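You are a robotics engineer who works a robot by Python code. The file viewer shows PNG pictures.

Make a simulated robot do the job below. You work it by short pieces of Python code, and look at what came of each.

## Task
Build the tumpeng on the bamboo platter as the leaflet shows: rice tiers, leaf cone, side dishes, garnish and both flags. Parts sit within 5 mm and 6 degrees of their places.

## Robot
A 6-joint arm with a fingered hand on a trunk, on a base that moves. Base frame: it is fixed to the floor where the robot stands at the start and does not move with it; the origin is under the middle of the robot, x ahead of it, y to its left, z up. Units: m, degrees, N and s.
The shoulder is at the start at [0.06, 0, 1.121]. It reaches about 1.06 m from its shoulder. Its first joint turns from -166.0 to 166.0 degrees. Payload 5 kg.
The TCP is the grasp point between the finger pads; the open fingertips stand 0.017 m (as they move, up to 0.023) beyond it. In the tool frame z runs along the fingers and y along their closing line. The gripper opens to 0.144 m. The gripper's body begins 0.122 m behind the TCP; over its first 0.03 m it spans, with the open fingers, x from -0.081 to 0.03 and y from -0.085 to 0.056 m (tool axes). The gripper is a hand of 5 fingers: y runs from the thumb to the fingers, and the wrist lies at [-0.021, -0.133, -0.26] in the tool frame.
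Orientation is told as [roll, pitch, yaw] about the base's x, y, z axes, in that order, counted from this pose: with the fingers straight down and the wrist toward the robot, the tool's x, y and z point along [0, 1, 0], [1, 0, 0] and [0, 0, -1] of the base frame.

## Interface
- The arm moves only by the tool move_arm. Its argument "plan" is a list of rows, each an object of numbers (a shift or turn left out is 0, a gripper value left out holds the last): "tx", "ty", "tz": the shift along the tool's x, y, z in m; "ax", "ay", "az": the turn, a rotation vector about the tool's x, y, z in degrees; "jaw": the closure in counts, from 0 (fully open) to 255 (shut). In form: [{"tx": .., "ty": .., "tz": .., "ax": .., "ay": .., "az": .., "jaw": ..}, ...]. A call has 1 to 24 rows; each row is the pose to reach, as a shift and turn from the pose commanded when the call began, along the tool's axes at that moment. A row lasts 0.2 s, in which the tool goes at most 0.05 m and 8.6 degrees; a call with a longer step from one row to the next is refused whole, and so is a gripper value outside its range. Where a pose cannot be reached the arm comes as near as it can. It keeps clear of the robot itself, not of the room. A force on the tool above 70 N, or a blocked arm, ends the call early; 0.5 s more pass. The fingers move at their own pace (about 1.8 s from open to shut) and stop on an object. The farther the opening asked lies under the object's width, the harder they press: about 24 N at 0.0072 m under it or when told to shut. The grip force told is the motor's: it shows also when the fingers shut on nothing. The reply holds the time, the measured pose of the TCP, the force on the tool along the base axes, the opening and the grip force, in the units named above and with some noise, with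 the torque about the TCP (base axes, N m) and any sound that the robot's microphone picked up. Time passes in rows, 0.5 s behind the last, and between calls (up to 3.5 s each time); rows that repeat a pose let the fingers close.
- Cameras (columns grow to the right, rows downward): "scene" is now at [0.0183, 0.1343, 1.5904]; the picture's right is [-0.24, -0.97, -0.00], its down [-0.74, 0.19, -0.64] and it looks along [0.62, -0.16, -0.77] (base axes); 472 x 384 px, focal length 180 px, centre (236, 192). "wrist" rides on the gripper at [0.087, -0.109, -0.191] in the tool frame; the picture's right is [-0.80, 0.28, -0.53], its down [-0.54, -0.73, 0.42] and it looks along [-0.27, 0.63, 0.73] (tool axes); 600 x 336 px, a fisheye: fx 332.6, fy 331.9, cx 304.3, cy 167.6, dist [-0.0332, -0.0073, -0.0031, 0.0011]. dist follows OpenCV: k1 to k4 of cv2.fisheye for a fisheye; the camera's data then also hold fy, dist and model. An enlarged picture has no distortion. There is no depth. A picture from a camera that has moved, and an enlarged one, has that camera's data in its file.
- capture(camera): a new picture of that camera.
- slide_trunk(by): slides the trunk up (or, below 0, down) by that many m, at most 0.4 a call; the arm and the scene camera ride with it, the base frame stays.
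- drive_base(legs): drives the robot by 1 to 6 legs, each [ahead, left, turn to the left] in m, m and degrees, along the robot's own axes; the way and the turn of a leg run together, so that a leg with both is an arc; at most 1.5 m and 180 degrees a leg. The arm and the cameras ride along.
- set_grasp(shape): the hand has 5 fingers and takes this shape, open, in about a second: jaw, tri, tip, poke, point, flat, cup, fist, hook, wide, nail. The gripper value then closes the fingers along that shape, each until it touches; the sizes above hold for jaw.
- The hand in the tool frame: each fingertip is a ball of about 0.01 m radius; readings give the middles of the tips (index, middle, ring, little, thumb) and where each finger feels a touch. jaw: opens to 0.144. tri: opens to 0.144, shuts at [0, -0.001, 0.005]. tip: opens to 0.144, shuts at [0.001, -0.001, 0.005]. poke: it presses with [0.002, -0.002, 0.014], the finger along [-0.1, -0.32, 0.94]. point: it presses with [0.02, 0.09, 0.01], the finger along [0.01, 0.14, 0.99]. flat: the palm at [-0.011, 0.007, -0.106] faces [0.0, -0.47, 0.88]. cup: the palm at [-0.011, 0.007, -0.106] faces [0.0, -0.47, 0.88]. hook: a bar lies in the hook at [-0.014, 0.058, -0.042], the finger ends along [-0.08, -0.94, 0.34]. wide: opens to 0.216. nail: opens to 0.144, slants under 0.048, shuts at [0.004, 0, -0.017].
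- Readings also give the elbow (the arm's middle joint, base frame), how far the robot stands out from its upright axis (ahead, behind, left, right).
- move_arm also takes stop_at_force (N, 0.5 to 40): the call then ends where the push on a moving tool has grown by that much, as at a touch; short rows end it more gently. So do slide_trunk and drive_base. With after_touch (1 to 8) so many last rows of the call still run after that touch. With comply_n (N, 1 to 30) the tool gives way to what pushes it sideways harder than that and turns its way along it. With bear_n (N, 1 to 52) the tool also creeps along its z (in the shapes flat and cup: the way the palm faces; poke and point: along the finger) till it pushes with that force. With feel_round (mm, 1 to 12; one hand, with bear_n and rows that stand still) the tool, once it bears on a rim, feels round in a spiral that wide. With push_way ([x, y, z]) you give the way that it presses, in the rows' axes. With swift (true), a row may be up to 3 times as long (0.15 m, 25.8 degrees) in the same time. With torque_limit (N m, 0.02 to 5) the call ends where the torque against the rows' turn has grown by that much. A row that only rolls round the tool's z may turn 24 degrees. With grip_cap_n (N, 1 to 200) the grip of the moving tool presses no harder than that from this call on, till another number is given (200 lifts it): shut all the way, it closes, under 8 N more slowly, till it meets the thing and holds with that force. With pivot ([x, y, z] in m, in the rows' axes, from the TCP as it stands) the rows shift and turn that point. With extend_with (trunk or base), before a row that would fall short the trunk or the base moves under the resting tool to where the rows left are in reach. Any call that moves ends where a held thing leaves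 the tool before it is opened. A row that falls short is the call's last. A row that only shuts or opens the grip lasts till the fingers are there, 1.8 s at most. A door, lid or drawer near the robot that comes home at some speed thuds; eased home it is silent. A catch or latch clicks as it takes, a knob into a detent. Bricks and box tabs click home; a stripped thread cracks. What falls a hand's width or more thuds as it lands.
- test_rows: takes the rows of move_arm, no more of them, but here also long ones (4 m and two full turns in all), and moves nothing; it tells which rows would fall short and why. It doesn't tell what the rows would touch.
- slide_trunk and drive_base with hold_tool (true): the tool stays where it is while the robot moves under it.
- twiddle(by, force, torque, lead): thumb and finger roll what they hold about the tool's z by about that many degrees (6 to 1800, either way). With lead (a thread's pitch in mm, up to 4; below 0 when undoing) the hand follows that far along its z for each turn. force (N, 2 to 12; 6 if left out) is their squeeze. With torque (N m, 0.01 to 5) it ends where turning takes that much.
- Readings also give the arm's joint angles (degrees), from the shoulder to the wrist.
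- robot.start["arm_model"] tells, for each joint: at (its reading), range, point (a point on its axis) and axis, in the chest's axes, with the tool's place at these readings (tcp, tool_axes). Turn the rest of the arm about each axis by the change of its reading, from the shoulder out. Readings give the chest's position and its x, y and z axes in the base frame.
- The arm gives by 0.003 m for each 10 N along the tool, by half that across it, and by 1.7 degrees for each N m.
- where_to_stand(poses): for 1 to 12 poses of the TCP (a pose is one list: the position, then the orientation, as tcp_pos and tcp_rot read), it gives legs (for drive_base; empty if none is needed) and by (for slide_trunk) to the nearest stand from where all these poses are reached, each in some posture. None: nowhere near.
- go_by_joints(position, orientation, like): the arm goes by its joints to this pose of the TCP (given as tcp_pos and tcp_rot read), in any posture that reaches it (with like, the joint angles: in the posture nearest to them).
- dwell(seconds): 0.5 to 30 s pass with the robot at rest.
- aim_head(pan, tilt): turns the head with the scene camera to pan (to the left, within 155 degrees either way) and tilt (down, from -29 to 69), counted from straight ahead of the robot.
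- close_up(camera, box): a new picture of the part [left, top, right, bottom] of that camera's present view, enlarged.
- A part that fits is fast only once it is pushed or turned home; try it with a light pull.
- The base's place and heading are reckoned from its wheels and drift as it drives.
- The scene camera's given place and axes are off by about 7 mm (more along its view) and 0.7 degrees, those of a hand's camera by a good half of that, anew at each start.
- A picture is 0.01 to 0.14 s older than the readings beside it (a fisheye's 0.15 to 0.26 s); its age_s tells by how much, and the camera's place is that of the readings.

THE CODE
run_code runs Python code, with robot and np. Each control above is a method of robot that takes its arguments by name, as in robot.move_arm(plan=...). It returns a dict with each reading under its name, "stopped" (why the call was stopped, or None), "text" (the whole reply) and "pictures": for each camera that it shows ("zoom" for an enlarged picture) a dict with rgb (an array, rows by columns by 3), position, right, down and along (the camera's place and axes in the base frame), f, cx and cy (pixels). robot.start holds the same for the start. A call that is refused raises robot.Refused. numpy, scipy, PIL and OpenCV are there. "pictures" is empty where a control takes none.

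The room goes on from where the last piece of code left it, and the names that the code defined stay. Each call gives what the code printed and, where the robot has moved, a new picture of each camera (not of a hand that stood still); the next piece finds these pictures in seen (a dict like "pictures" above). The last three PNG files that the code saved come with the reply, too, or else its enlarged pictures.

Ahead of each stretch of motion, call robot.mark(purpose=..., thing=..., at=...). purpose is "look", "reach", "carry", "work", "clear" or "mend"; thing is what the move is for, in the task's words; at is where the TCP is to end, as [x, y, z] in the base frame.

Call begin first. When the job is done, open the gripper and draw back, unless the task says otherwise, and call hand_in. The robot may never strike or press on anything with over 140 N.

Request:
begin()

```text
The code runs in /workdir/runs/start0.
t: 0.0
tcp_pos: [-0.0047, -0.4624, 1.0618]
tcp_rot: [0.1, 0.0, 0.1]
force: [-0.6, 0.1, 0.6]
wrist_torque: [-0.01, 0.0, -0.01]
width: 0.1436
grasp_force: 0.1
shape: jaw
fingertips: [[0.009, 0.0807, 0.0054], [-0.0162, 0.0818, 0.0064], [-0.0393, 0.0833, 0.0003], [-0.0613, 0.0795, -0.0258], [-0.0005, -0.0823, 0.0033]]
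joint angles: [112.2, 15.1, 0.0, 98.6, 3.1, 100.5, -152.4]
elbow: [0.013, -0.1186, 1.4525]
trunk travel left (down, up): [-0.53, 0.06]
robot x, y, heading: [-0.0009, 0.0021, 0.2]
stands out: [0.319, 0.319, 0.319, 0.551]
chest position: [-0.0011, 0.0, 1.1206]
chest axes: [[1.0, 0.0, 0.0008], [0.0, 1.0, 0.0009], [-0.0008, -0.0009, 1.0]]
head pan, tilt: [-14.1, 50.2]
at 0 s; pictures: scene, wrist
```

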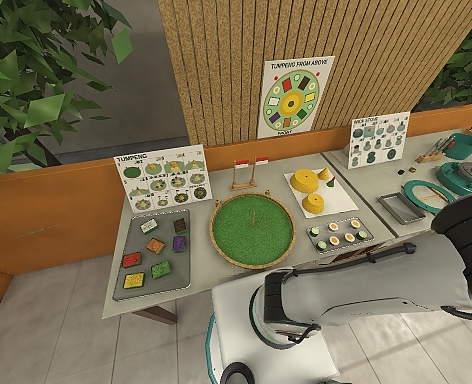

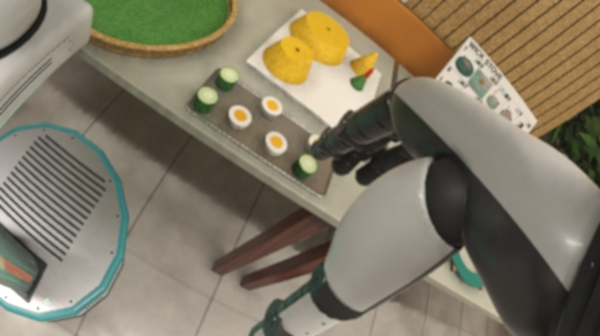

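```python
from PIL import Image
import json
def save(pic,name,scale=1):
    im=Image.fromarray(np.asarray(pic['rgb']).astype(np.uint8))
    if scale!=1: im=im.resize((int(im.width*scale),int(im.height*scale)),Image.LANCZOS)
    im.save(name)
print(robot.start.keys())
print(robot.start['arm_model'])
s=robot.start['pictures']['scene']
print({k:v for k,v in s.items() if k!='rgb'})
r=robot.close_up(camera='scene',box=[110,140,220,220]); z=r['pictures']['zoom']; save(z,'a.png'); print(z['rgb'].shape,{k:v for k,v in z.items() if k!='rgb'})
r=robot.close_up(camera='scene',box=[245,50,345,145]); z=r['pictures']['zoom']; save(z,'b.png')
```

```text
dict_keys(['stopped', 'text', 't', 'tcp_pos', 'tcp_rot', 'force', 'wrist_torque', 'width', 'grasp_force', 'shape', 'fingertips', 'joint angles', 'elbow', 'trunk travel left (down, up)', 'robot x, y, heading', 'stands out', 'chest position', 'chest axes', 'head pan, tilt', 'pictures', 'arm_model'])
{'at': [112.17, 15.07, 0.0, 98.64, 3.09, 100.52, -152.44], 'range': [[-164.0, 164.0], [-84.0, 118.0], [0.0, 0.0], [2.0, 147.0], [-164.0, 164.0], [-164.0, 164.0], [-172.0, 172.0]], 'point': [[0.0608, 0.0009, -0.1714], [0.0609, 0.001, 0.0002], [0.0506, -0.0244, 0.1027], [0.0122, -0.1189, 0.3317], [-0.0391, -0.2448, 0.3149], [-0.1356, -0.4814, 0.203], [-0.0935, -0.4815, 0.1471]], 'axis': [[-0.0008, -0.0009, -1.0], [0.9261, -0.3773, -0.0004], [0.0, 0.0, 0.0], [0.9261, -0.3773, -0.0004], [-0.3458, -0.8483, -0.4011], [0.6208, -0.7679, -0.1581], [0.6011, -0.0008, -0.7991]], 'slides': [False, False, False, False, False, False, False], 'tcp': [-0.0025, -0.4604, -0.0573], 'tool_axes': [[0.0001, 1.0, -0.0009], [1.0, -0.0001, -0.0008], [-0.0008, -0.0009, -1.0]]}
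{'position': array([0.0183, 0.1343, 1.5904]), 'right': array([-0.2439, -0.9698, -0.0011]), 'down': array([-0.7445,  0.188 , -0.6406]), 'along': array([ 0.6215, -0.1554, -0.7679]), 'f': 179.6, 'cx': 236.0, 'cy': 192.0, 'age_s': 0.045}
(384, 472, 3) {'position': array([0.0183, 0.1343, 1.5904]), 'right': array([-0.2439, -0.9698, -0.0011]), 'down': array([-0.7445,  0.188 , -0.6406]), 'along': array([ 0.6215, -0.1554, -0.7679]), 'f': 770.7, 'cx': 540.7, 'cy': 243.5, 'age_s': 0.045}
at 0 s; pictures: a.png, b.png
```

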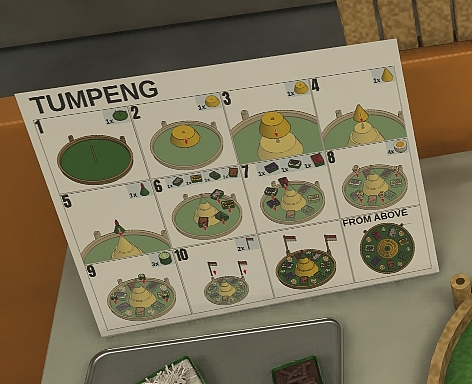

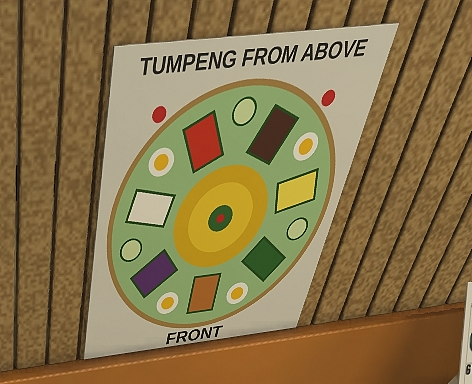

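```python
def zoom(box,name=None,cam='scene',scale=2):
    r=robot.close_up(camera=cam,box=list(box)); z=r['pictures']['zoom']
    if name: save(z,name,scale)
    return z
z1=zoom([115,148,170,193],'a.png')
z2=zoom([155,143,210,188],'b.png')
z3=zoom([125,172,215,215],'c.png')
```

```text
at 0 s; pictures: a.png, b.png, c.png
```

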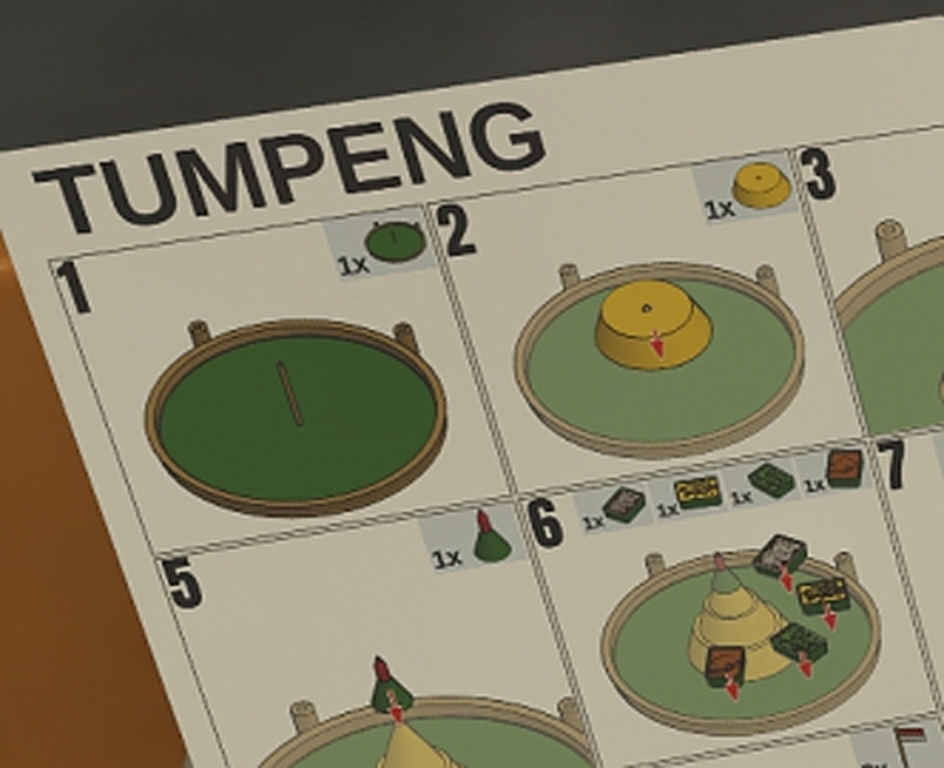

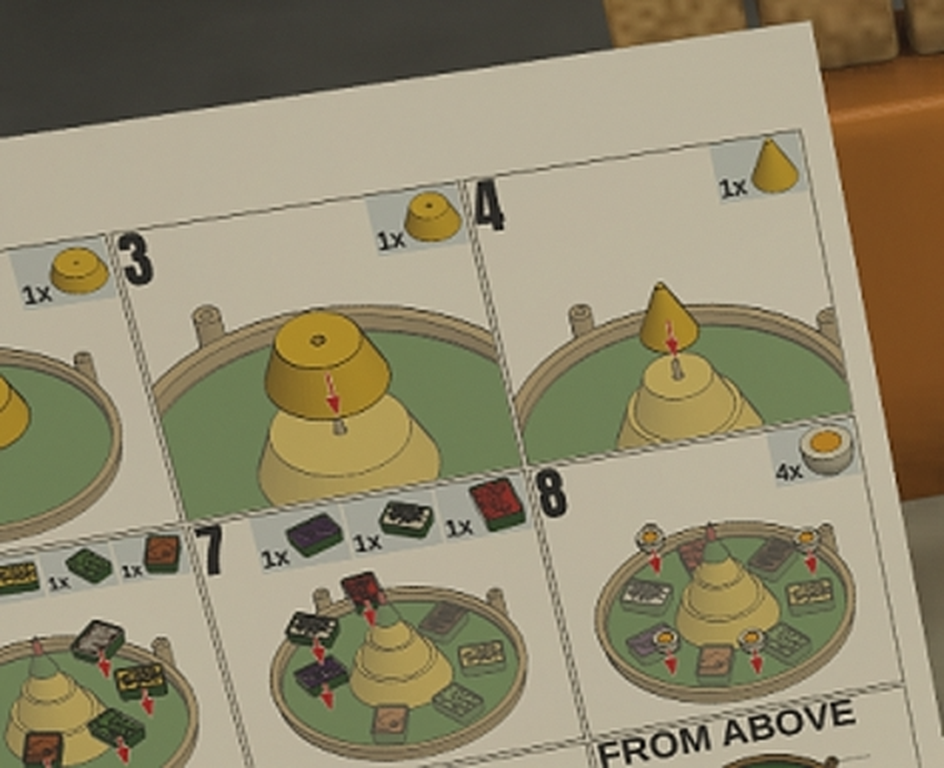

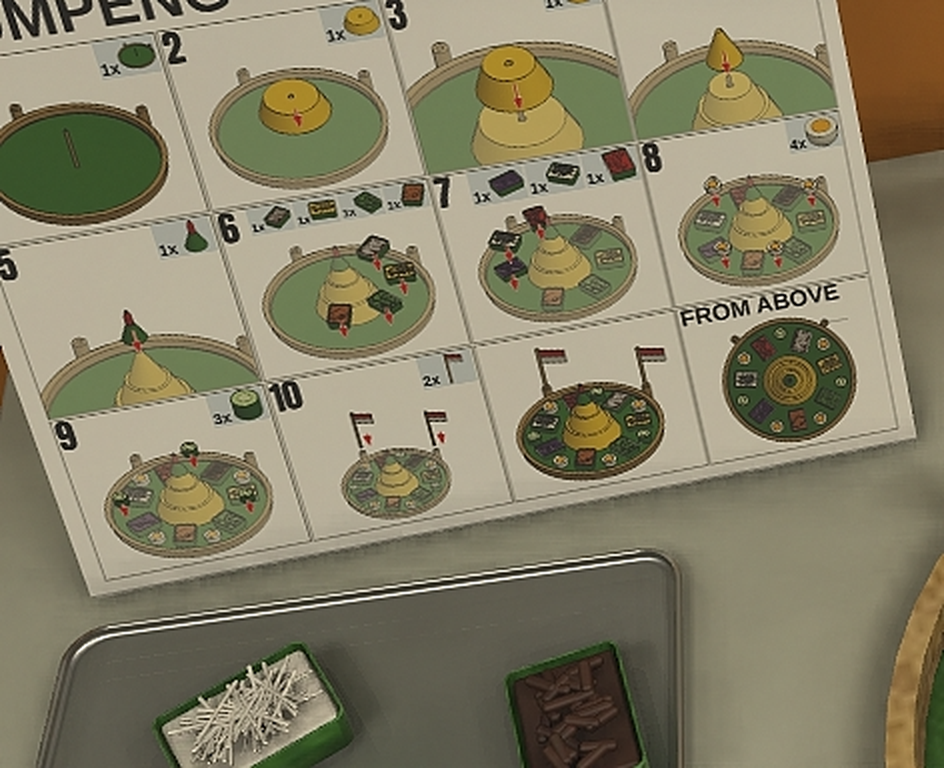

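```python
z1=zoom([105,205,205,305],'a.png')
z2=zoom([195,150,310,275],'b.png')
z3=zoom([280,160,385,265],'c.png')
```

```text
at 0 s; pictures: a.png, b.png, c.png
```

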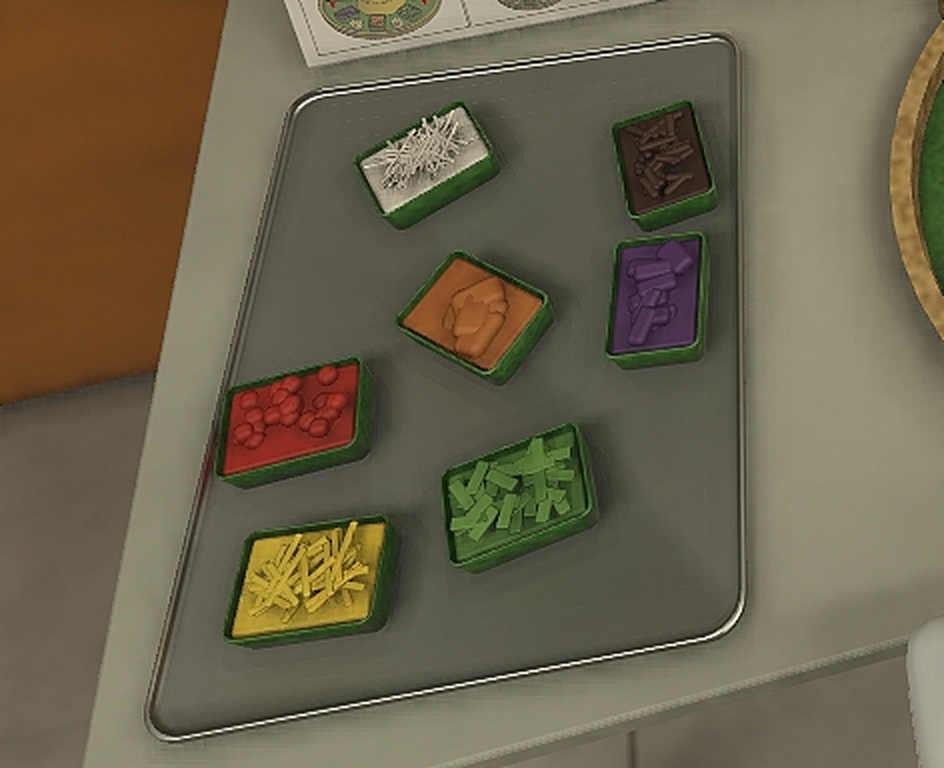

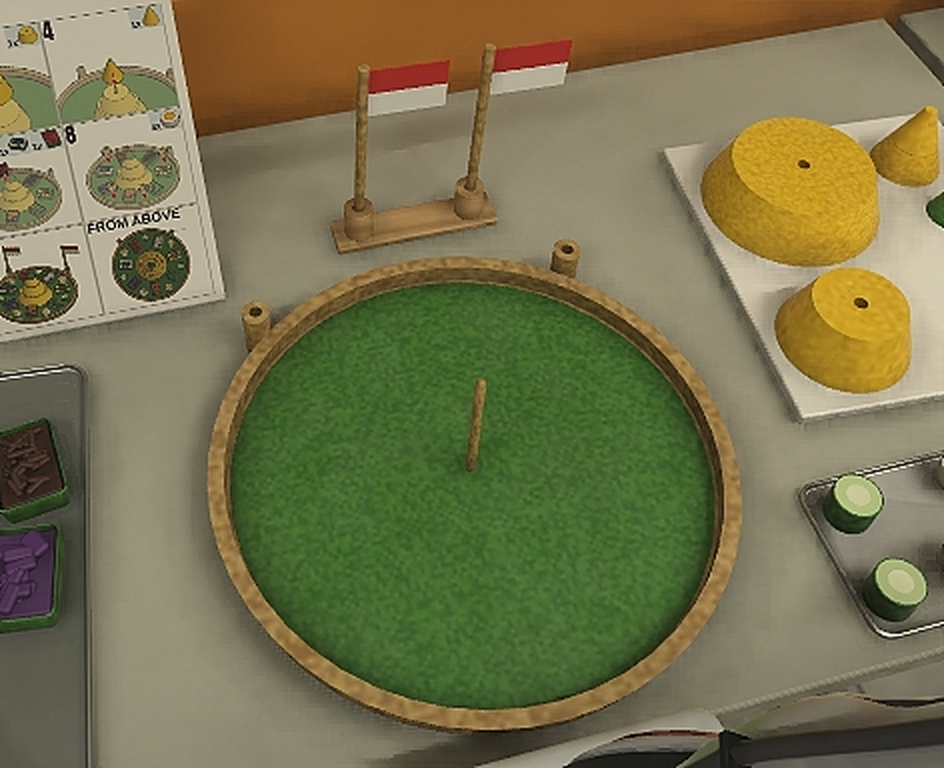

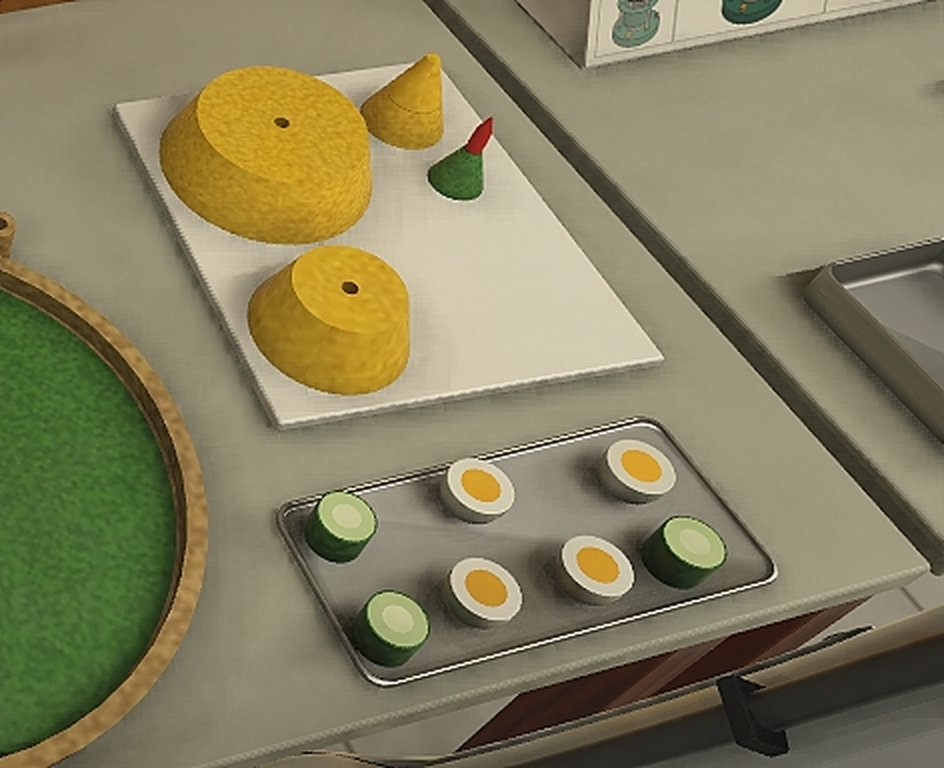

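```python
w=robot.start['pictures']['wrist']
print({k:v for k,v in w.items() if k!='rgb'})
zp=zoom([245,55,345,142],'a.png')
zl=zoom([178,175,212,205],'b.png')
zw=zoom([170,0,400,200],'c.png',cam='wrist')
print({k:v for k,v in zw.items() if k!='rgb'}, zw['rgb'].shape)
```

```text
{'position': array([-0.113 , -0.3755,  1.2527]), 'right': array([ 0.2825, -0.7977,  0.5328]), 'down': array([-0.7258, -0.5409, -0.4249]), 'along': array([ 0.6272, -0.2667, -0.7318]), 'f': 332.6, 'cx': 304.3, 'cy': 167.6, 'fy': 331.9, 'dist': array([-0.0332, -0.0073, -0.0031,  0.0011]), 'model': 'fisheye', 'age_s': 0.246}
{'position': array([-0.113 , -0.3755,  1.2527]), 'right': array([ 0.2825, -0.7977,  0.5328]), 'down': array([-0.7258, -0.5409, -0.4249]), 'along': array([ 0.6272, -0.2667, -0.7318]), 'f': 738.7, 'cx': 355.6, 'cy': 483.6, 'age_s': 0.246} (600, 600, 3)
at 0 s; pictures: a.png, b.png, c.png
```

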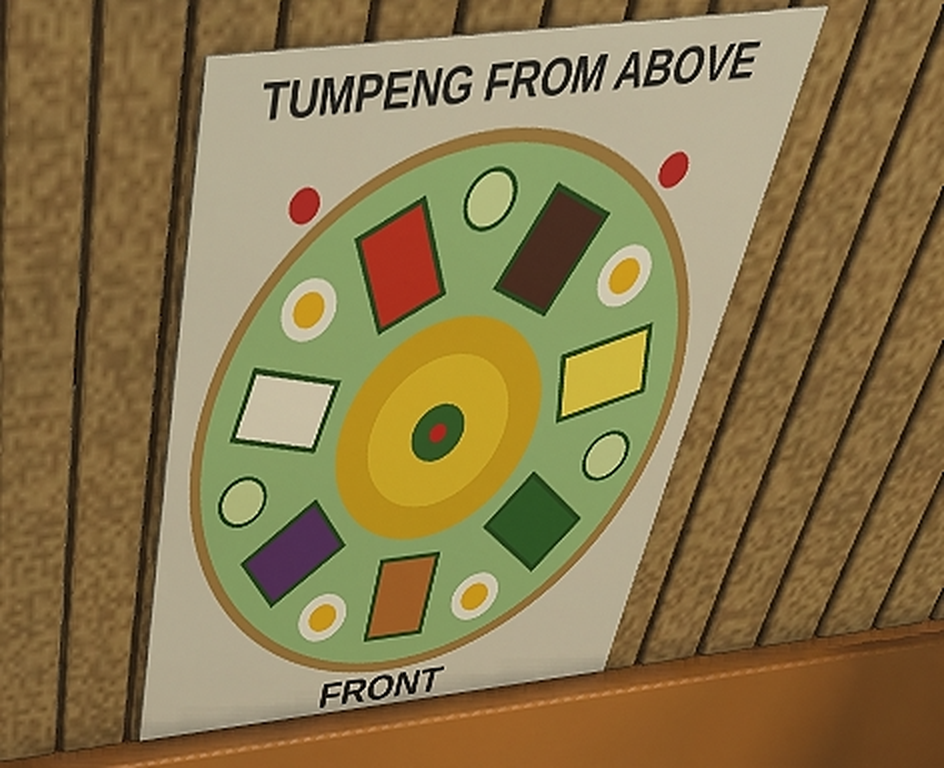

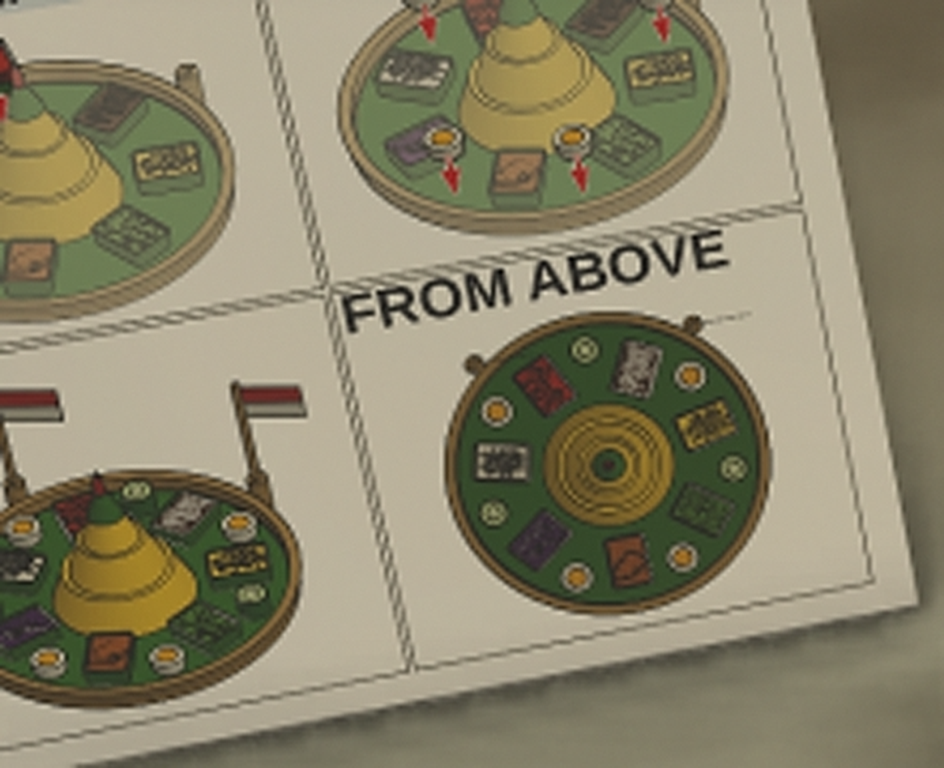

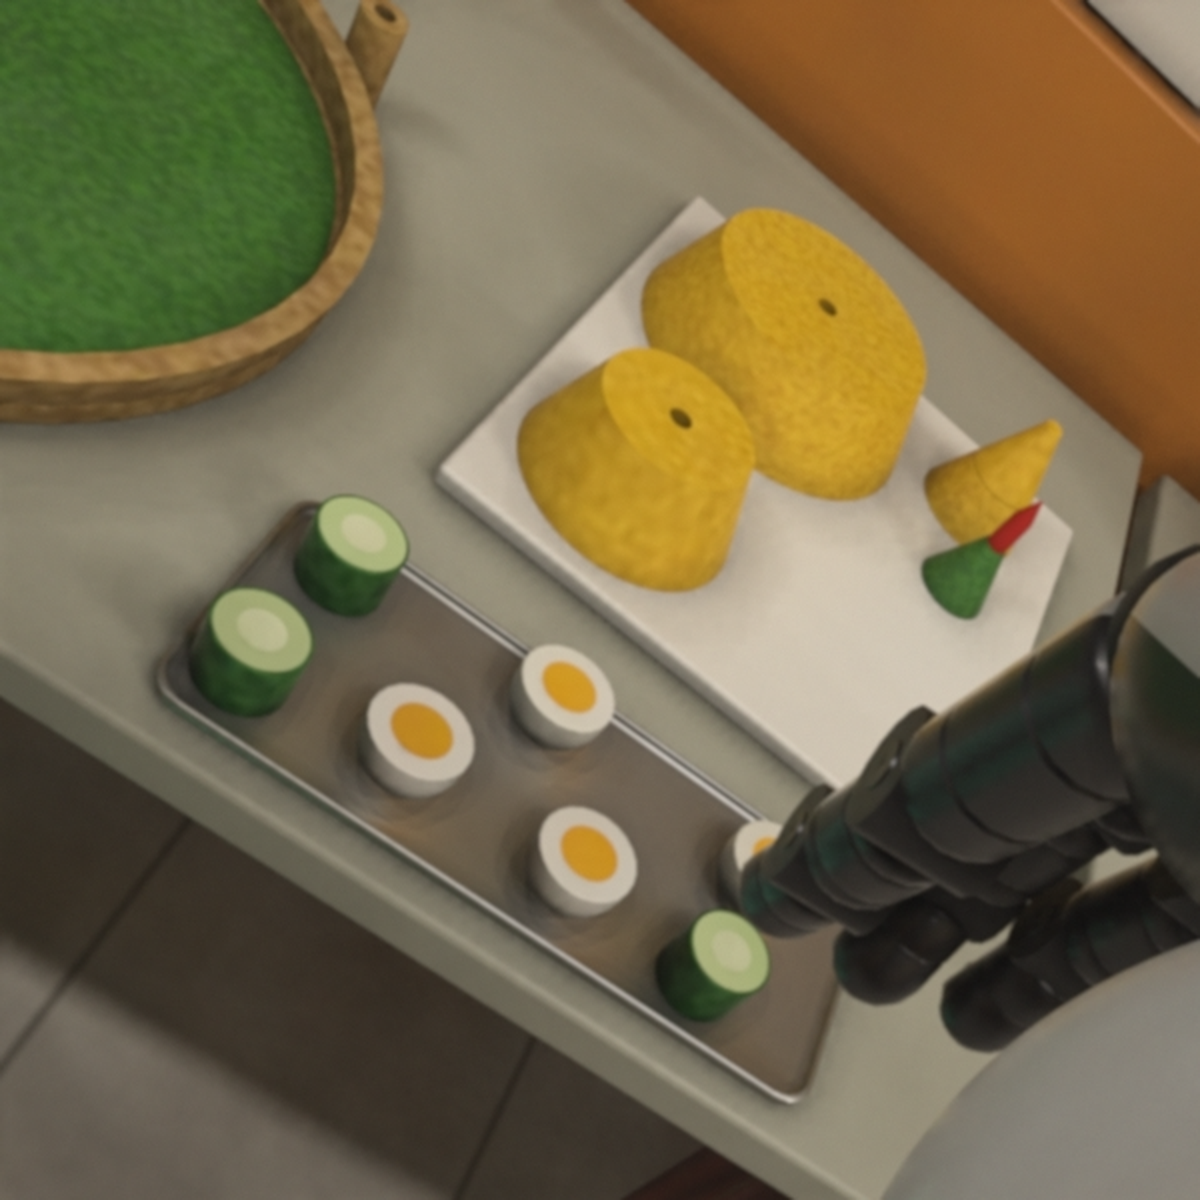

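```python
import cv2
from scipy.spatial.transform import Rotation as Rot
from scipy.optimize import least_squares
np.set_printoptions(precision=4,suppress=True,linewidth=150)
def camR(p):
    M=np.array([p['right'],p['down'],p['along']],float).T
    u,_,vt=np.linalg.svd(M); return u@vt
def ray(p,uv):
    uv=np.atleast_2d(np.array(uv,float))
    if p.get('model')=='fisheye':
        K=np.array([[p['f'],0,p['cx']],[0,p['fy'],p['cy']],[0,0,1]])
        n=cv2.fisheye.undistortPoints(uv.reshape(-1,1,2),K,np.array(p['dist'],float)).reshape(-1,2)
    else:
        n=(uv-[p['cx'],p['cy']])/p['f']
    d=np.c_[n,np.ones(len(n))]@camR(p).T
    return d/np.linalg.norm(d,axis=1,keepdims=True)
def proj(p,X):
    X=np.atleast_2d(np.array(X,float)); c=(X-p['position'])@camR(p)
    if p.get('model')=='fisheye':
        r=np.hypot(c[:,0],c[:,1]); th=np.arctan2(r,c[:,2]); k=p['dist']
        td=th*(1+k[0]*th**2+k[1]*th**4+k[2]*th**6+k[3]*th**8)
        s=td/np.maximum(r,1e-9)
        return np.c_[p['f']*s*c[:,0]+p['cx'],p['fy']*s*c[:,1]+p['cy']]
    return np.c_[p['f']*c[:,0]/c[:,2]+p['cx'],p['f']*c[:,1]/c[:,2]+p['cy']]
def onz(p,uv,z):
    d=ray(p,uv); o=np.array(p['position']); t=(z-o[2])/d[:,2]
    return o+d*t[:,None]
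def tri(obs):
    A=np.zeros((3,3));b=np.zeros(3)
    L=[]
    for p,uv in obs:
        d=ray(p,uv)[0]; P=np.eye(3)-np.outer(d,d); A+=P; b+=P@p['position']; L.append((P,p['position']))
    X=np.linalg.solve(A,b)
    return X,[round(1000*np.linalg.norm(P@(X-o)),1) for P,o in L]
zA=zoom([105,205,205,305]); zB=zoom([195,150,310,275]); zC=zoom([280,160,385,265])
pts={'bighole':((282,123),(827,307)),'midhole':((349,288),(681,418)),'cuc1':((346,515),(363,534)),'cuc2':((396,618),(262,629)),'cuc3':((695,542),(731,951)),
'egg1':((481,485),(569,687)),'egg2':((487,588),(422,730)),'egg3':((599,564),(589,853)),'conetip':((433,56),(1055,424)),'chilitip':((492,118),(1041,503)),'boardcorner':((281,421),(441,467)),'boardc2':((115,104),(699,198))}
for k,(a,b) in pts.items():
    print(k,*tri([(zC,np.array(a)/2),(zw,np.array(b)/2)]))
print(tri([(zB,np.array((567,249))/2),(zw,np.array((386,13))/2)]))
```

```text
bighole [ 0.6239 -0.4364  0.8659] [np.float64(9.2), np.float64(9.2)]
midhole [ 0.4662 -0.4027  0.8646] [np.float64(8.4), np.float64(8.4)]
cuc1 [ 0.3206 -0.3262  0.8337] [np.float64(7.2), np.float64(7.2)]
cuc2 [ 0.2514 -0.3196  0.8334] [np.float64(7.1), np.float64(7.1)]
cuc3 [ 0.2478 -0.5262  0.838 ] [np.float64(6.9), np.float64(6.9)]
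egg1 [ 0.3182 -0.4228  0.8338] [np.float64(7.3), np.float64(7.3)]
egg2 [ 0.2546 -0.3843  0.8338] [np.float64(7.1), np.float64(7.1)]
egg3 [ 0.2506 -0.4601  0.8351] [np.float64(6.7), np.float64(6.7)]
conetip [ 0.6414 -0.5698  0.8899] [np.float64(9.1), np.float64(9.1)]
chilitip [ 0.57   -0.5753  0.8885] [np.float64(8.7), np.float64(8.7)]
boardcorner [ 0.4037 -0.3319  0.8139] [np.float64(7.1), np.float64(7.1)]
boardc2 [ 0.7226 -0.3513  0.8144] [np.float64(10.2), np.float64(10.2)]
(array([ 0.5929, -0.1926,  0.8519]), [np.float64(9.2), np.float64(9.2)])
at 0 s; pictures: 013_zoom.png, 014_zoom.png, 015_zoom.png
```

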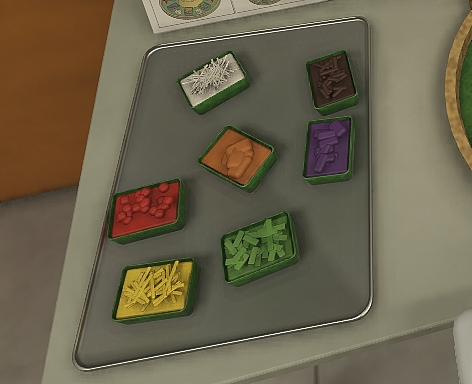

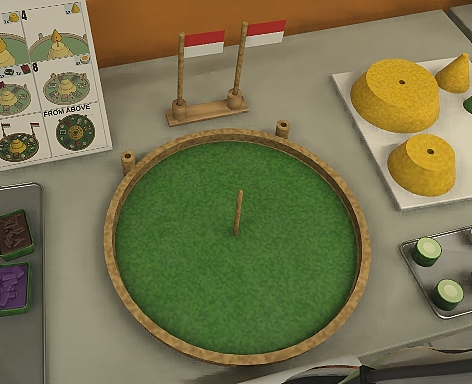

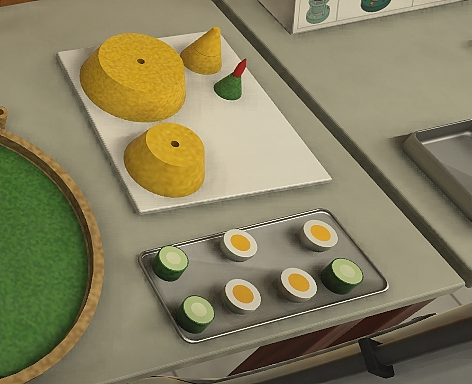

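```python
import pickle
def mosaic(box=(95,40,400,310),n=1,S=6):
    # stitched 6x picture of the scene camera, as one pinhole picture
    l,t,r_,b=box
    base=robot.capture(camera='scene')['pictures']['scene']
    W=int((r_-l)*S);H=int((b-t)*S)
    P={k:v for k,v in base.items() if k!='rgb'}
    P['f']=base['f']*S;P['cx']=(base['cx']-l)*S;P['cy']=(base['cy']-t)*S
    acc=np.zeros((H,W,3),np.float32);wt=np.zeros((H,W),np.float32)
    tw,th=78,63
    xs=np.linspace(l,r_-tw,max(1,int(np.ceil((r_-l-tw)/(tw-4)))+1)); ys=np.linspace(t,b-th,max(1,int(np.ceil((b-t-th)/(th-4)))+1))
    for x in xs:
        for y in ys:
            for i in range(n):
                z=robot.close_up(camera='scene',box=[int(x),int(y),int(x)+tw,int(y)+th])['pictures']['zoom']
                s=P['f']/z['f']
                # pixel centres at +0.5
                M=np.array([[s,0,P['cx']-0.5-s*(z['cx']-0.5)],[0,s,P['cy']-0.5-s*(z['cy']-0.5)]])
                im=z['rgb'].astype(np.float32); w_=np.ones(im.shape[:2],np.float32)
                acc+=cv2.warpAffine(im,M,(W,H),flags=cv2.INTER_LINEAR); wt+=cv2.warpAffine(w_,M,(W,H),flags=cv2.INTER_LINEAR)
    P['rgb']=np.clip(acc/np.maximum(wt,1e-3)[...,None],0,255).astype(np.uint8)
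    return P
import time
t0=time.time()
M0=mosaic()
print(time.time()-t0,M0['rgb'].shape)
save(M0,'a.png')
def plane_view(p,o,ex,ey,W,H,res):
    # picture of a plane: pixel (i,j) -> o+ex*i*res+ey*j*res
    jj,ii=np.mgrid[0:H,0:W]
    X=np.array(o)+ii.reshape(-1,1)*res*np.array(ex)+jj.reshape(-1,1)*res*np.array(ey)
    uv=(proj(p,X)-0.5).astype(np.float32).reshape(H,W,2)
    return cv2.remap(p['rgb'],uv[...,0],uv[...,1],cv2.INTER_CUBIC)
d=ray(zp,np.array([[437,433]])/2)[0]; c=zp['position']+d*(0.85-zp['position'][0])/d[0]; print(c)
po=c+np.array([0,.2,.25])
pv=plane_view(M0,po,[0,-1,0],[0,0,-1],1000,1150,0.0004)
Image.fromarray(pv).save('b.png')
```

```text
24.189006805419922 (1620, 1830, 3)
[ 0.85   -0.3627  1.1756]
at 0 s; pictures: a.png, b.png
```

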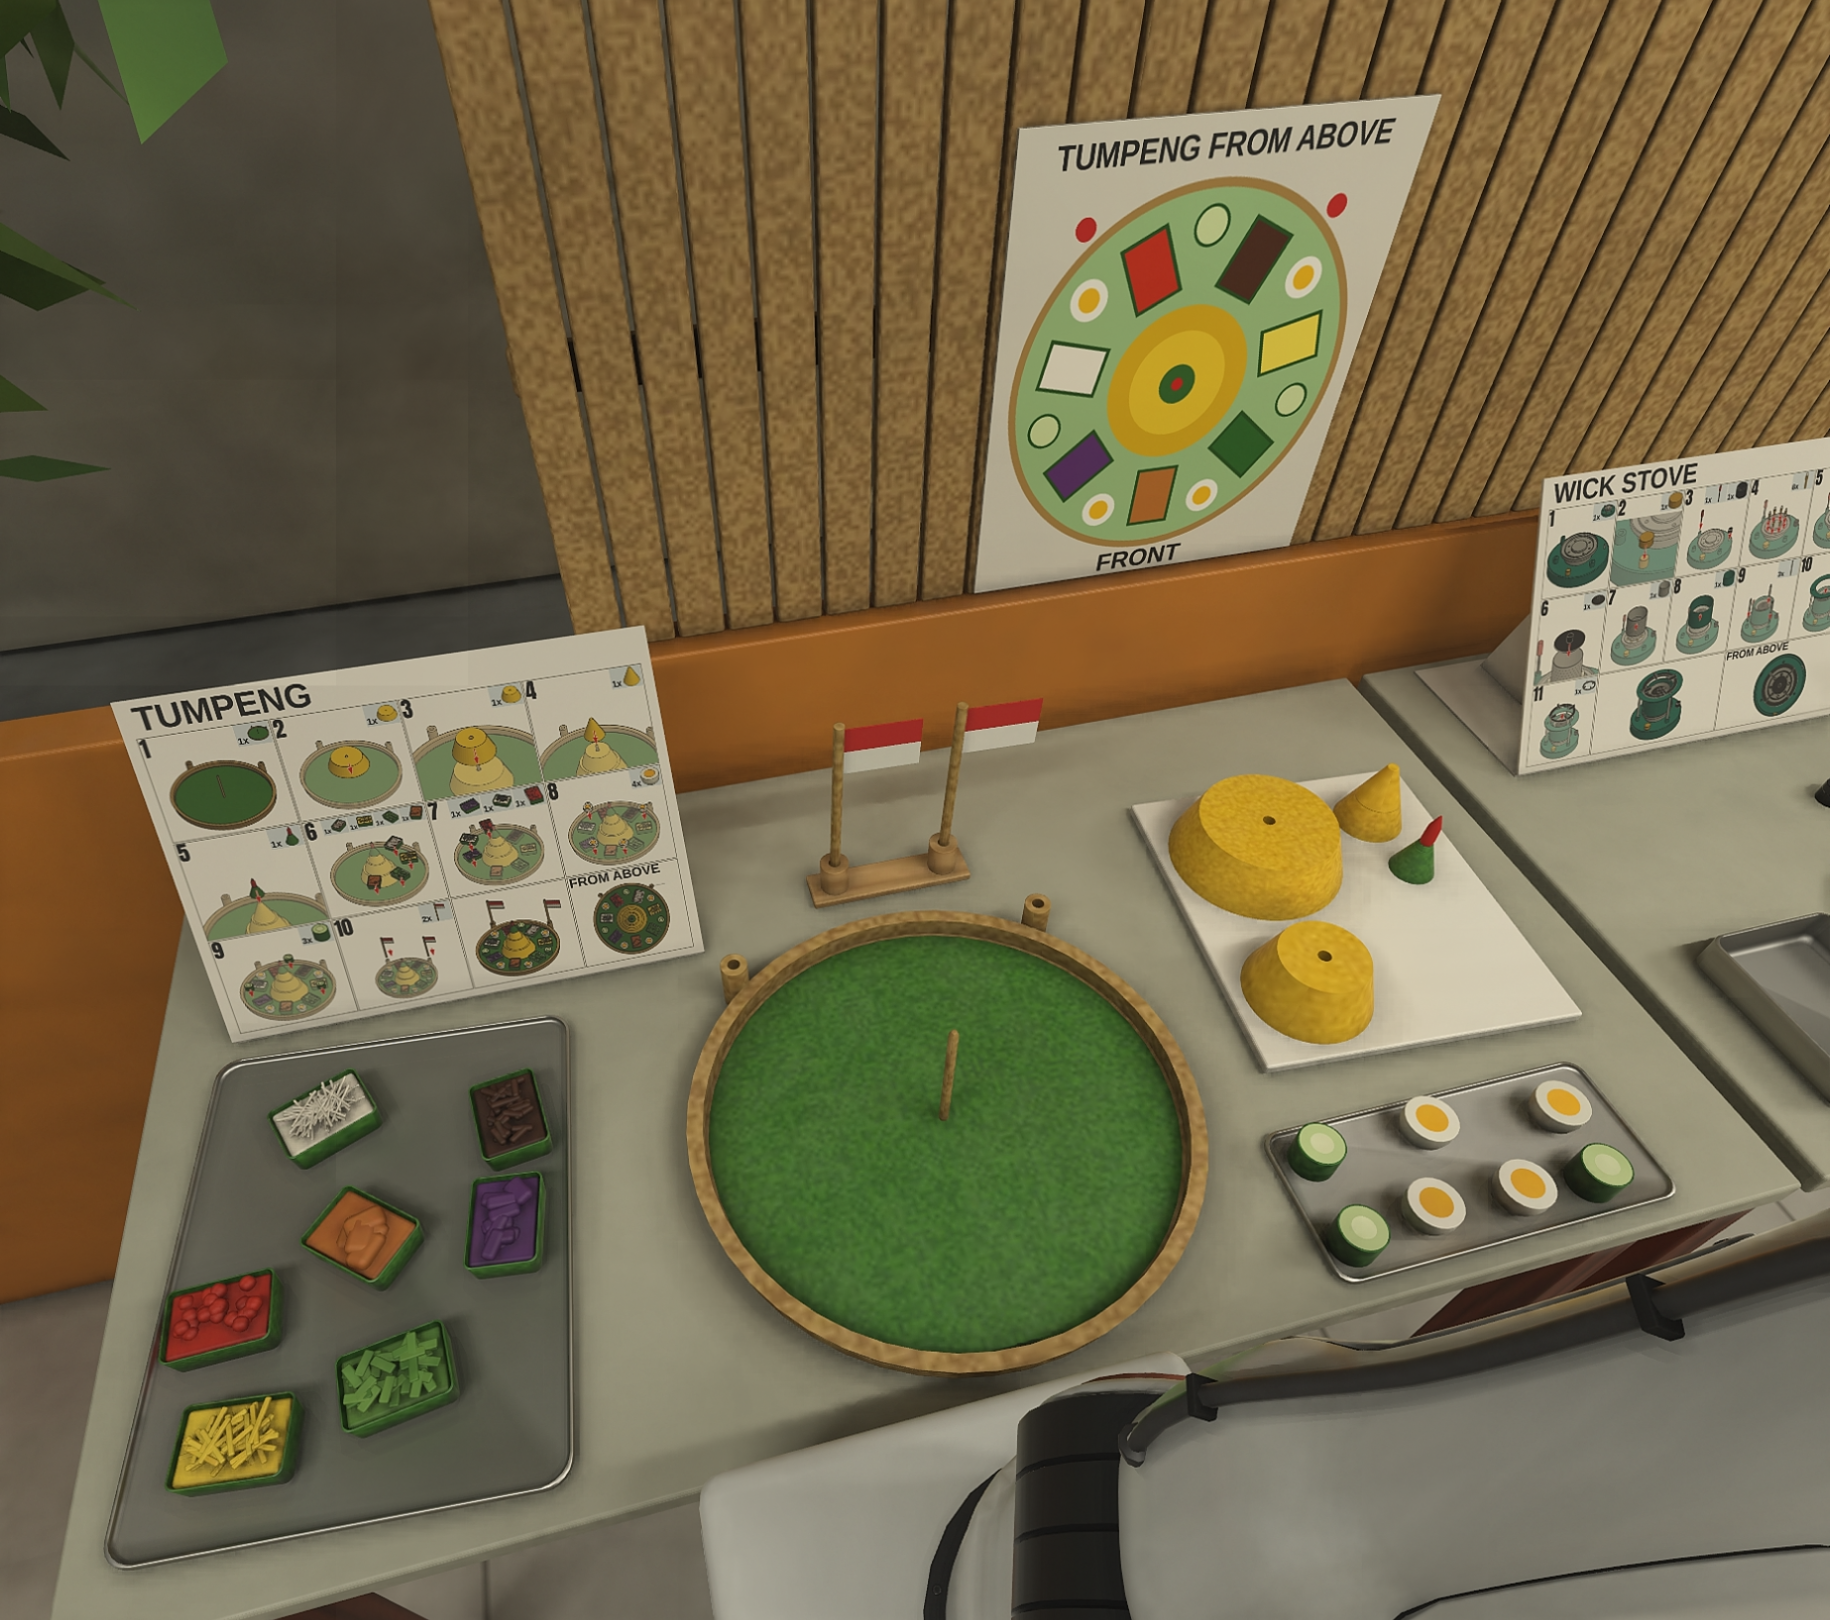

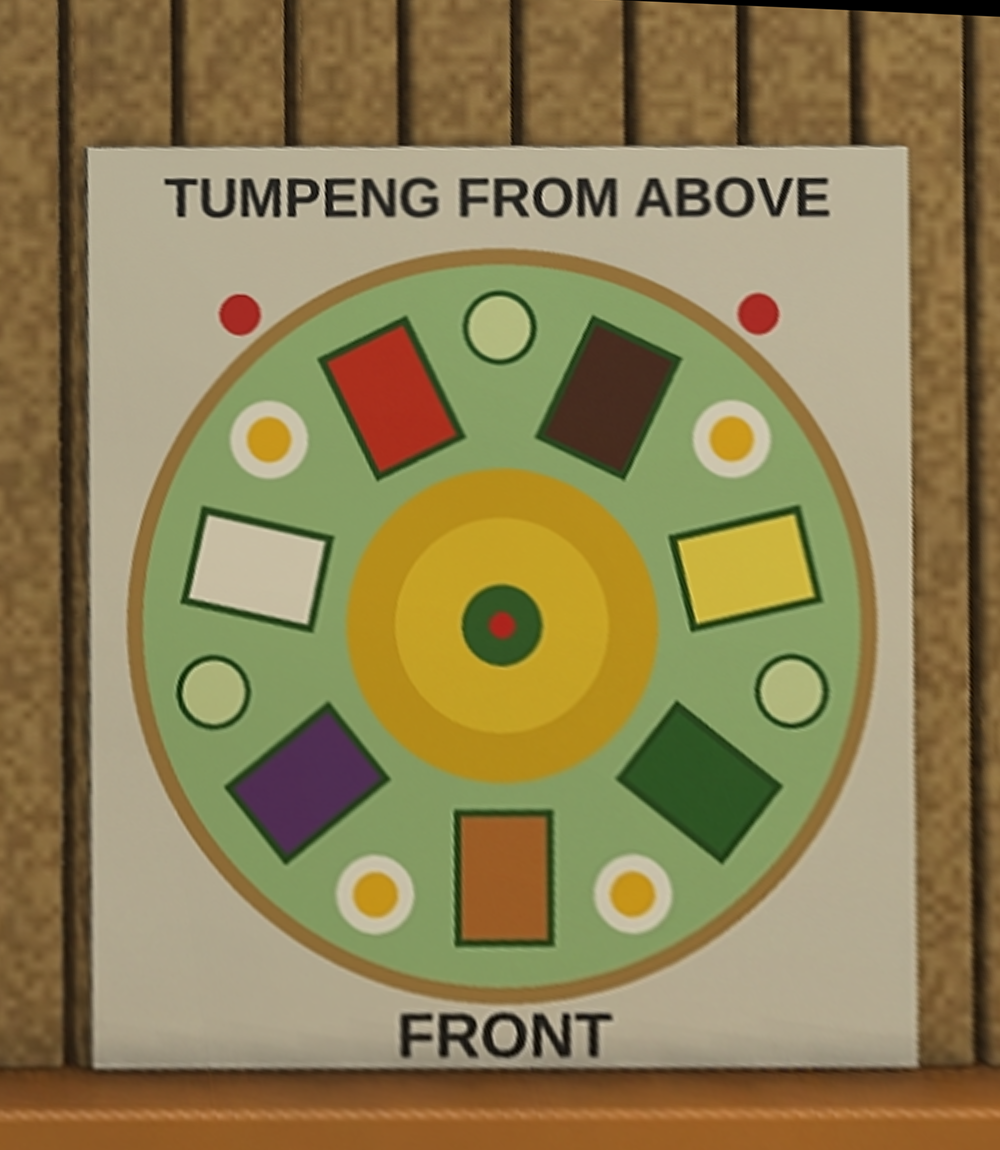

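```python
from scipy import ndimage as ndi
def blob(img,seed,tol=28):
    g=cv2.GaussianBlur(img,(0,0),1.0).astype(float)
    c=np.median(g[seed[1]-4:seed[1]+5,seed[0]-4:seed[0]+5].reshape(-1,3),0)
    m=np.linalg.norm(g-c,axis=2)<tol
    lab,_=ndi.label(m); m=ndi.binary_fill_holes(lab==lab[seed[1],seed[0]])
    yy,xx=np.nonzero(m); return m,np.array([xx.mean(),yy.mean()]),m.sum()
seeds={'centre':(502,625),'orange':(504,878),'green':(699,782),'yellow':(746,568),'brown':(609,398),'red':(392,398),'white':(258,570),'purple':(308,783),
'eggFR':(633,893),'cucR':(792,691),'eggBR':(731,438),'cucB':(499,327),'eggBL':(268,439),'cucL':(213,692),'eggFL':(375,894),'flagL':(240,314),'flagR':(758,313)}
C={}
for k,s_ in seeds.items():
    m,c_,a=blob(pv,s_,tol=14 if k in('green','brown') else 28); C[k]=c_
    v=c_-C['centre']; print(k,c_,a,'r',np.hypot(*v).round(1),'ang',np.degrees(np.arctan2(v[0],v[1])).round(2))
def top(p,z,x0=0.15,x1=0.8,y0=-0.7,y1=0.65,res=0.0007):
    W=int((y1-y0)/res);H=int((x1-x0)/res)
    return plane_view(p,[x1,y1,z],[0,-1,0],[-1,0,0],W,H,res)
Image.fromarray(top(M0,0.81)).save('a.png')
```

```text
centre [501.7262 624.8588] 347 r 0.0 ang 0.0
orange [503.5958 877.7001] 9856 r 252.8 ang 0.42
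green [698.8611 781.9301] 10882 r 252.1 ang 51.45
yellow [745.1455 568.4833] 9578 r 249.9 ang 103.04
brown [608.1758 397.8128] 9915 r 250.8 ang 154.88
red [391.0234 398.2009] 9573 r 252.2 ang -153.97
white [256.6606 569.3654] 9679 r 251.3 ang -102.76
purple [306.9884 782.78  ] 10040 r 250.7 ang -50.96
eggFR [632.3058 894.0047] 1272 r 299.1 ang 25.88
cucR [790.813  690.7336] 2797 r 296.5 ang 77.16
eggBR [731.2105 438.5502] 1254 r 295.6 ang 129.07
cucB [499.1101 327.2213] 2797 r 297.6 ang -179.5
eggBL [268.5893 439.3339] 1288 r 297.9 ang -128.51
cucL [213.15   691.8444] 2854 r 296.2 ang -76.93
eggFL [375.2412 894.4847] 1277 r 297.8 ang -25.13
flagL [239.5843 314.2056] 1133 r 406.5 ang -139.84
flagR [758.071  313.4681] 1113 r 403.3 ang 140.54
at 0 s; pictures: a.png
```

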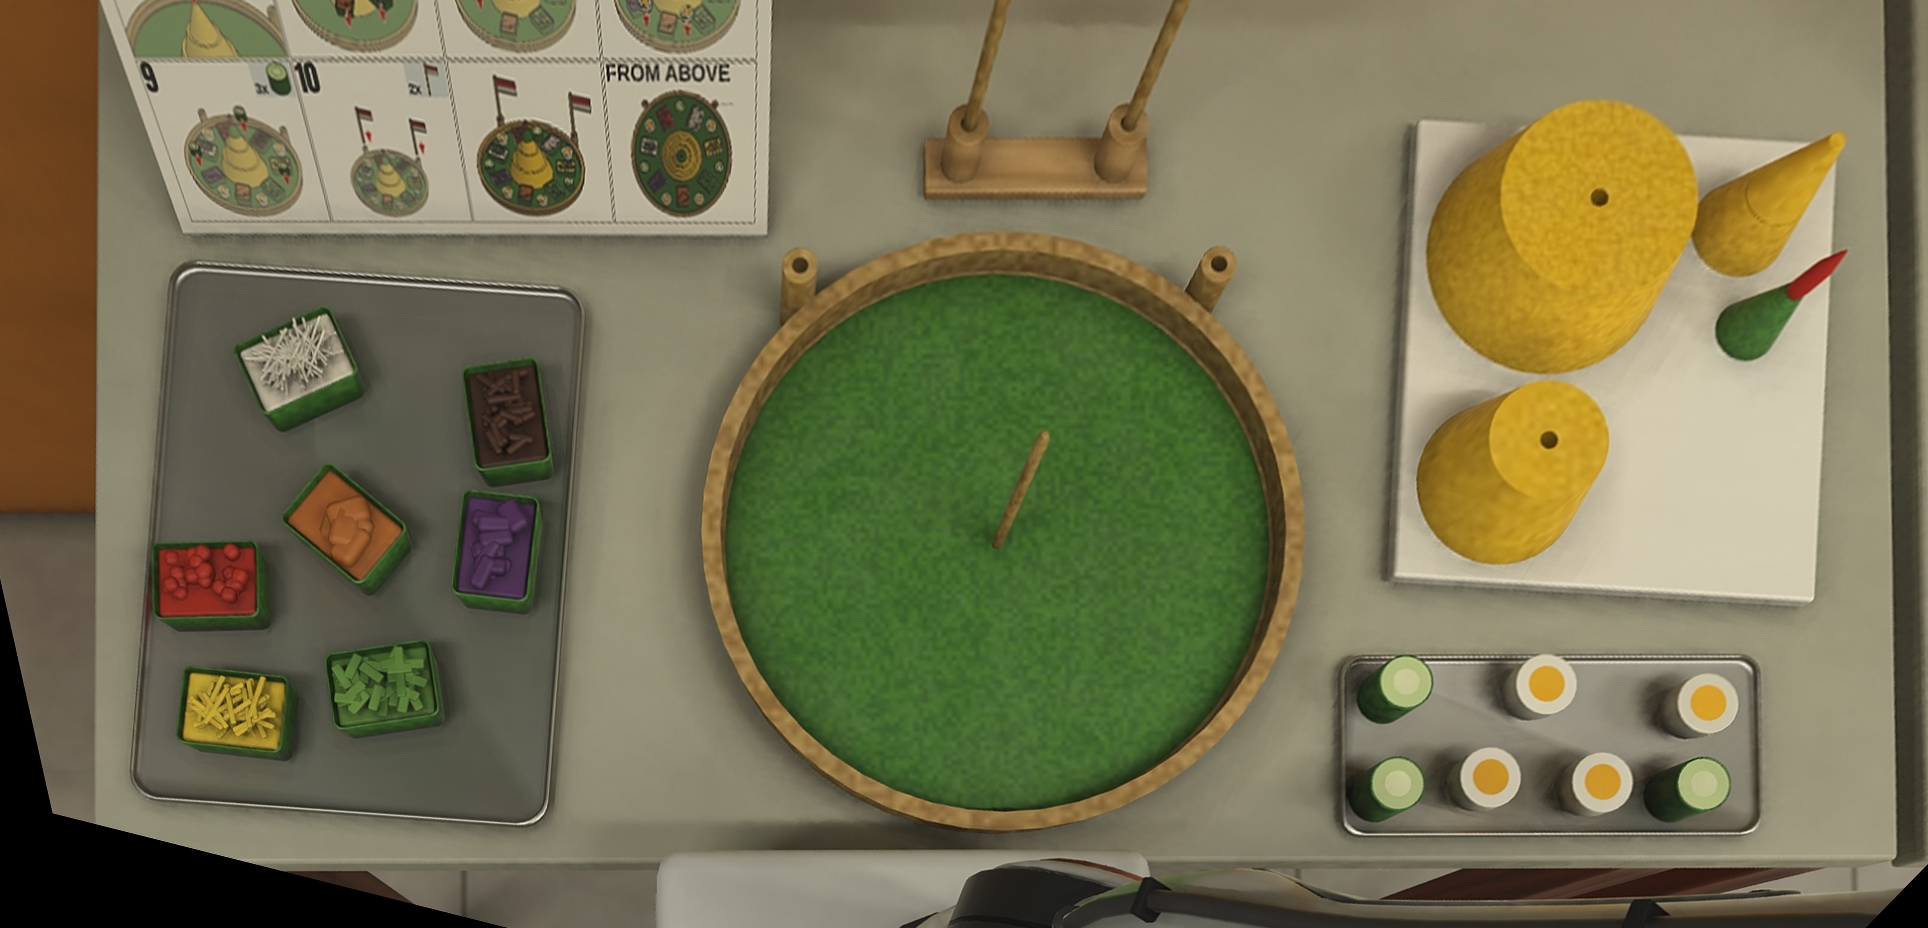

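```python
AM=robot.start['arm_model']
JI=[0,1,3,4,5,6]
q_at=np.array(AM['at']); JP=np.array(AM['point']); JA=np.array(AM['axis']); JR=np.array(AM['range'])
for i in JI: JA[i]/=np.linalg.norm(JA[i])
T0p=np.array(AM['tcp']); T0R=np.array(AM['tool_axes']).T
R0=np.array([[0,1,0],[1,0,0],[0,0,-1.]]).T
def rpy2R(r): return Rot.from_euler('xyz',r,degrees=True).as_matrix()@R0
def R2rpy(R): return Rot.from_matrix(R@R0.T).as_euler('xyz',degrees=True)
def rod(a,t):
    K=np.array([[0,-a[2],a[1]],[a[2],0,-a[0]],[-a[1],a[0],0]]); return np.eye(3)+np.sin(t)*K+(1-np.cos(t))*K@K
def fk(q,chest=np.array([0,0,1.1206])):
    R=np.eye(3);t=np.zeros(3);P=[];A=[]
    for i in JI:
        P.append(R@JP[i]+t+chest);A.append(R@JA[i])
        Ri=rod(JA[i],np.radians(q[i]-q_at[i])); t=t+R@(JP[i]-Ri@JP[i]); R=R@Ri
    return R@T0p+t+chest,R@T0R,np.array(P),np.array(A)
def ik(p,R,q0,chest=np.array([0,0,1.1206]),it=60):
    q=np.array(q0,float)
    for _ in range(it):
        pp,RR,P,A=fk(q,chest)
        e=np.r_[p-pp,0.3*Rot.from_matrix(R@RR.T).as_rotvec()]
        if np.linalg.norm(e)<1e-5: break
        J=np.r_[np.cross(A,pp-P).T,0.3*A.T]
        dq=np.linalg.solve(J.T@J+1e-6*np.eye(6),J.T@e); m=np.abs(dq).max()
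        if m>0.3: dq*=0.3/m
        q[JI]+=np.degrees(dq)
    return q,np.linalg.norm(e)
for el in (2,30,60,100,130,147):
    q=q_at.copy();q[3]=el; _,_,P,A=fk(q); print(el,np.linalg.norm(P[4]-P[1]))
p,R,P,A=fk(q_at); print(P,p)
def ik_all(p,R,chest=np.array([0,0,1.1206])):
    wr=p+R@np.array([-0.021,-0.133,-0.26])-chest
    a1=-np.degrees(np.arctan2(wr[1],wr[0]-0.061)); out=[]
    for j5,j6 in((0,60),(90,60),(-90,60),(170,60),(0,-60),(90,-60),(-90,-60)):
        q,e=ik(p,R,[a1,20,0,90,j5,j6,0],chest)
        q=(q+180)%360-180
        if e<1e-4 and not any(np.abs(q-o).max()<1 for o in out): out.append(q)
    return out
for yaw in range(-180,180,30):
    S=ik_all(np.array([0.417,-0.048,0.85]),rpy2R([0,0,yaw]))
    print(yaw,[s.round(0) for s in S])
```

```text
2 0.7651785835781445
30 0.7583018926170424
60 0.7012958089235977
100 0.5527156522205595
130 0.39712237350633034
147 0.29701885149197005
[[ 0.0608  0.0009  0.9492]
 [ 0.0609  0.001   1.1208]
 [ 0.0122 -0.1189  1.4523]
 [-0.0391 -0.2448  1.4355]
 [-0.1356 -0.4814  1.3236]
 [-0.0935 -0.4815  1.2677]] [-0.0025 -0.4604  1.0633]
-180 [array([  3.,  29.,   0., 113., -28.,  89., 152.]), array([   3.,   29.,    0.,  113., -156.,  -89.,   24.])]
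-150 [array([ -4.,  26.,   0., 118., -40.,  84., 140.]), array([  -4.,   26.,    0.,  118., -172.,  -84.,    9.])]
-120 [array([-11.,  21.,   0., 127., -51.,  73., 133.]), array([-11.,  21.,   0., 127., 169., -73.,  -7.])]
-90 [array([-14.,  13.,   0., 139., -65.,  59., 129.]), array([-14.,  13.,   0., 139., 146., -59., -20.])]
-60 [array([-12.,   6.,   0., 150., -86.,  42., 128.]), array([-12.,   6.,   0., 150., 116., -42., -30.])]
-30 [array([   0.,   -0.,    0.,  158., -127.,   24.,  141.]), array([  0.,  -0.,   0., 158.,  65., -24., -27.])]
0 [array([  18.,    0.,    0.,  157.,  136.,   19., -161.]), array([ 18.,   0.,   0., 157., -34., -19.,  29.])]
30 [array([  28.,    7.,    0.,  149.,   76.,   36., -146.]), array([ 28.,   7.,   0., 149., -85., -36.,  52.])]
60 [array([  30.,   14.,    0.,  137.,   44.,   53., -152.]), array([  30.,   14.,    0.,  137., -108.,  -53.,   56.])]
90 [array([  26.,   21.,    0.,  126.,   21.,   68., -164.]), array([  26.,   21.,    0.,  126., -122.,  -68.,   53.])]
120 [array([  19.,   27.,    0.,  117.,    2.,   80., -178.]), array([  19.,   27.,    0.,  117., -132.,  -80.,   47.])]
150 [array([ 11.,  29.,   0., 112., -14.,  88., 166.]), array([  11.,   29.,    0.,  112., -143.,  -88.,   37.])]
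at 0 s; pictures: none, as the robot has not moved
```

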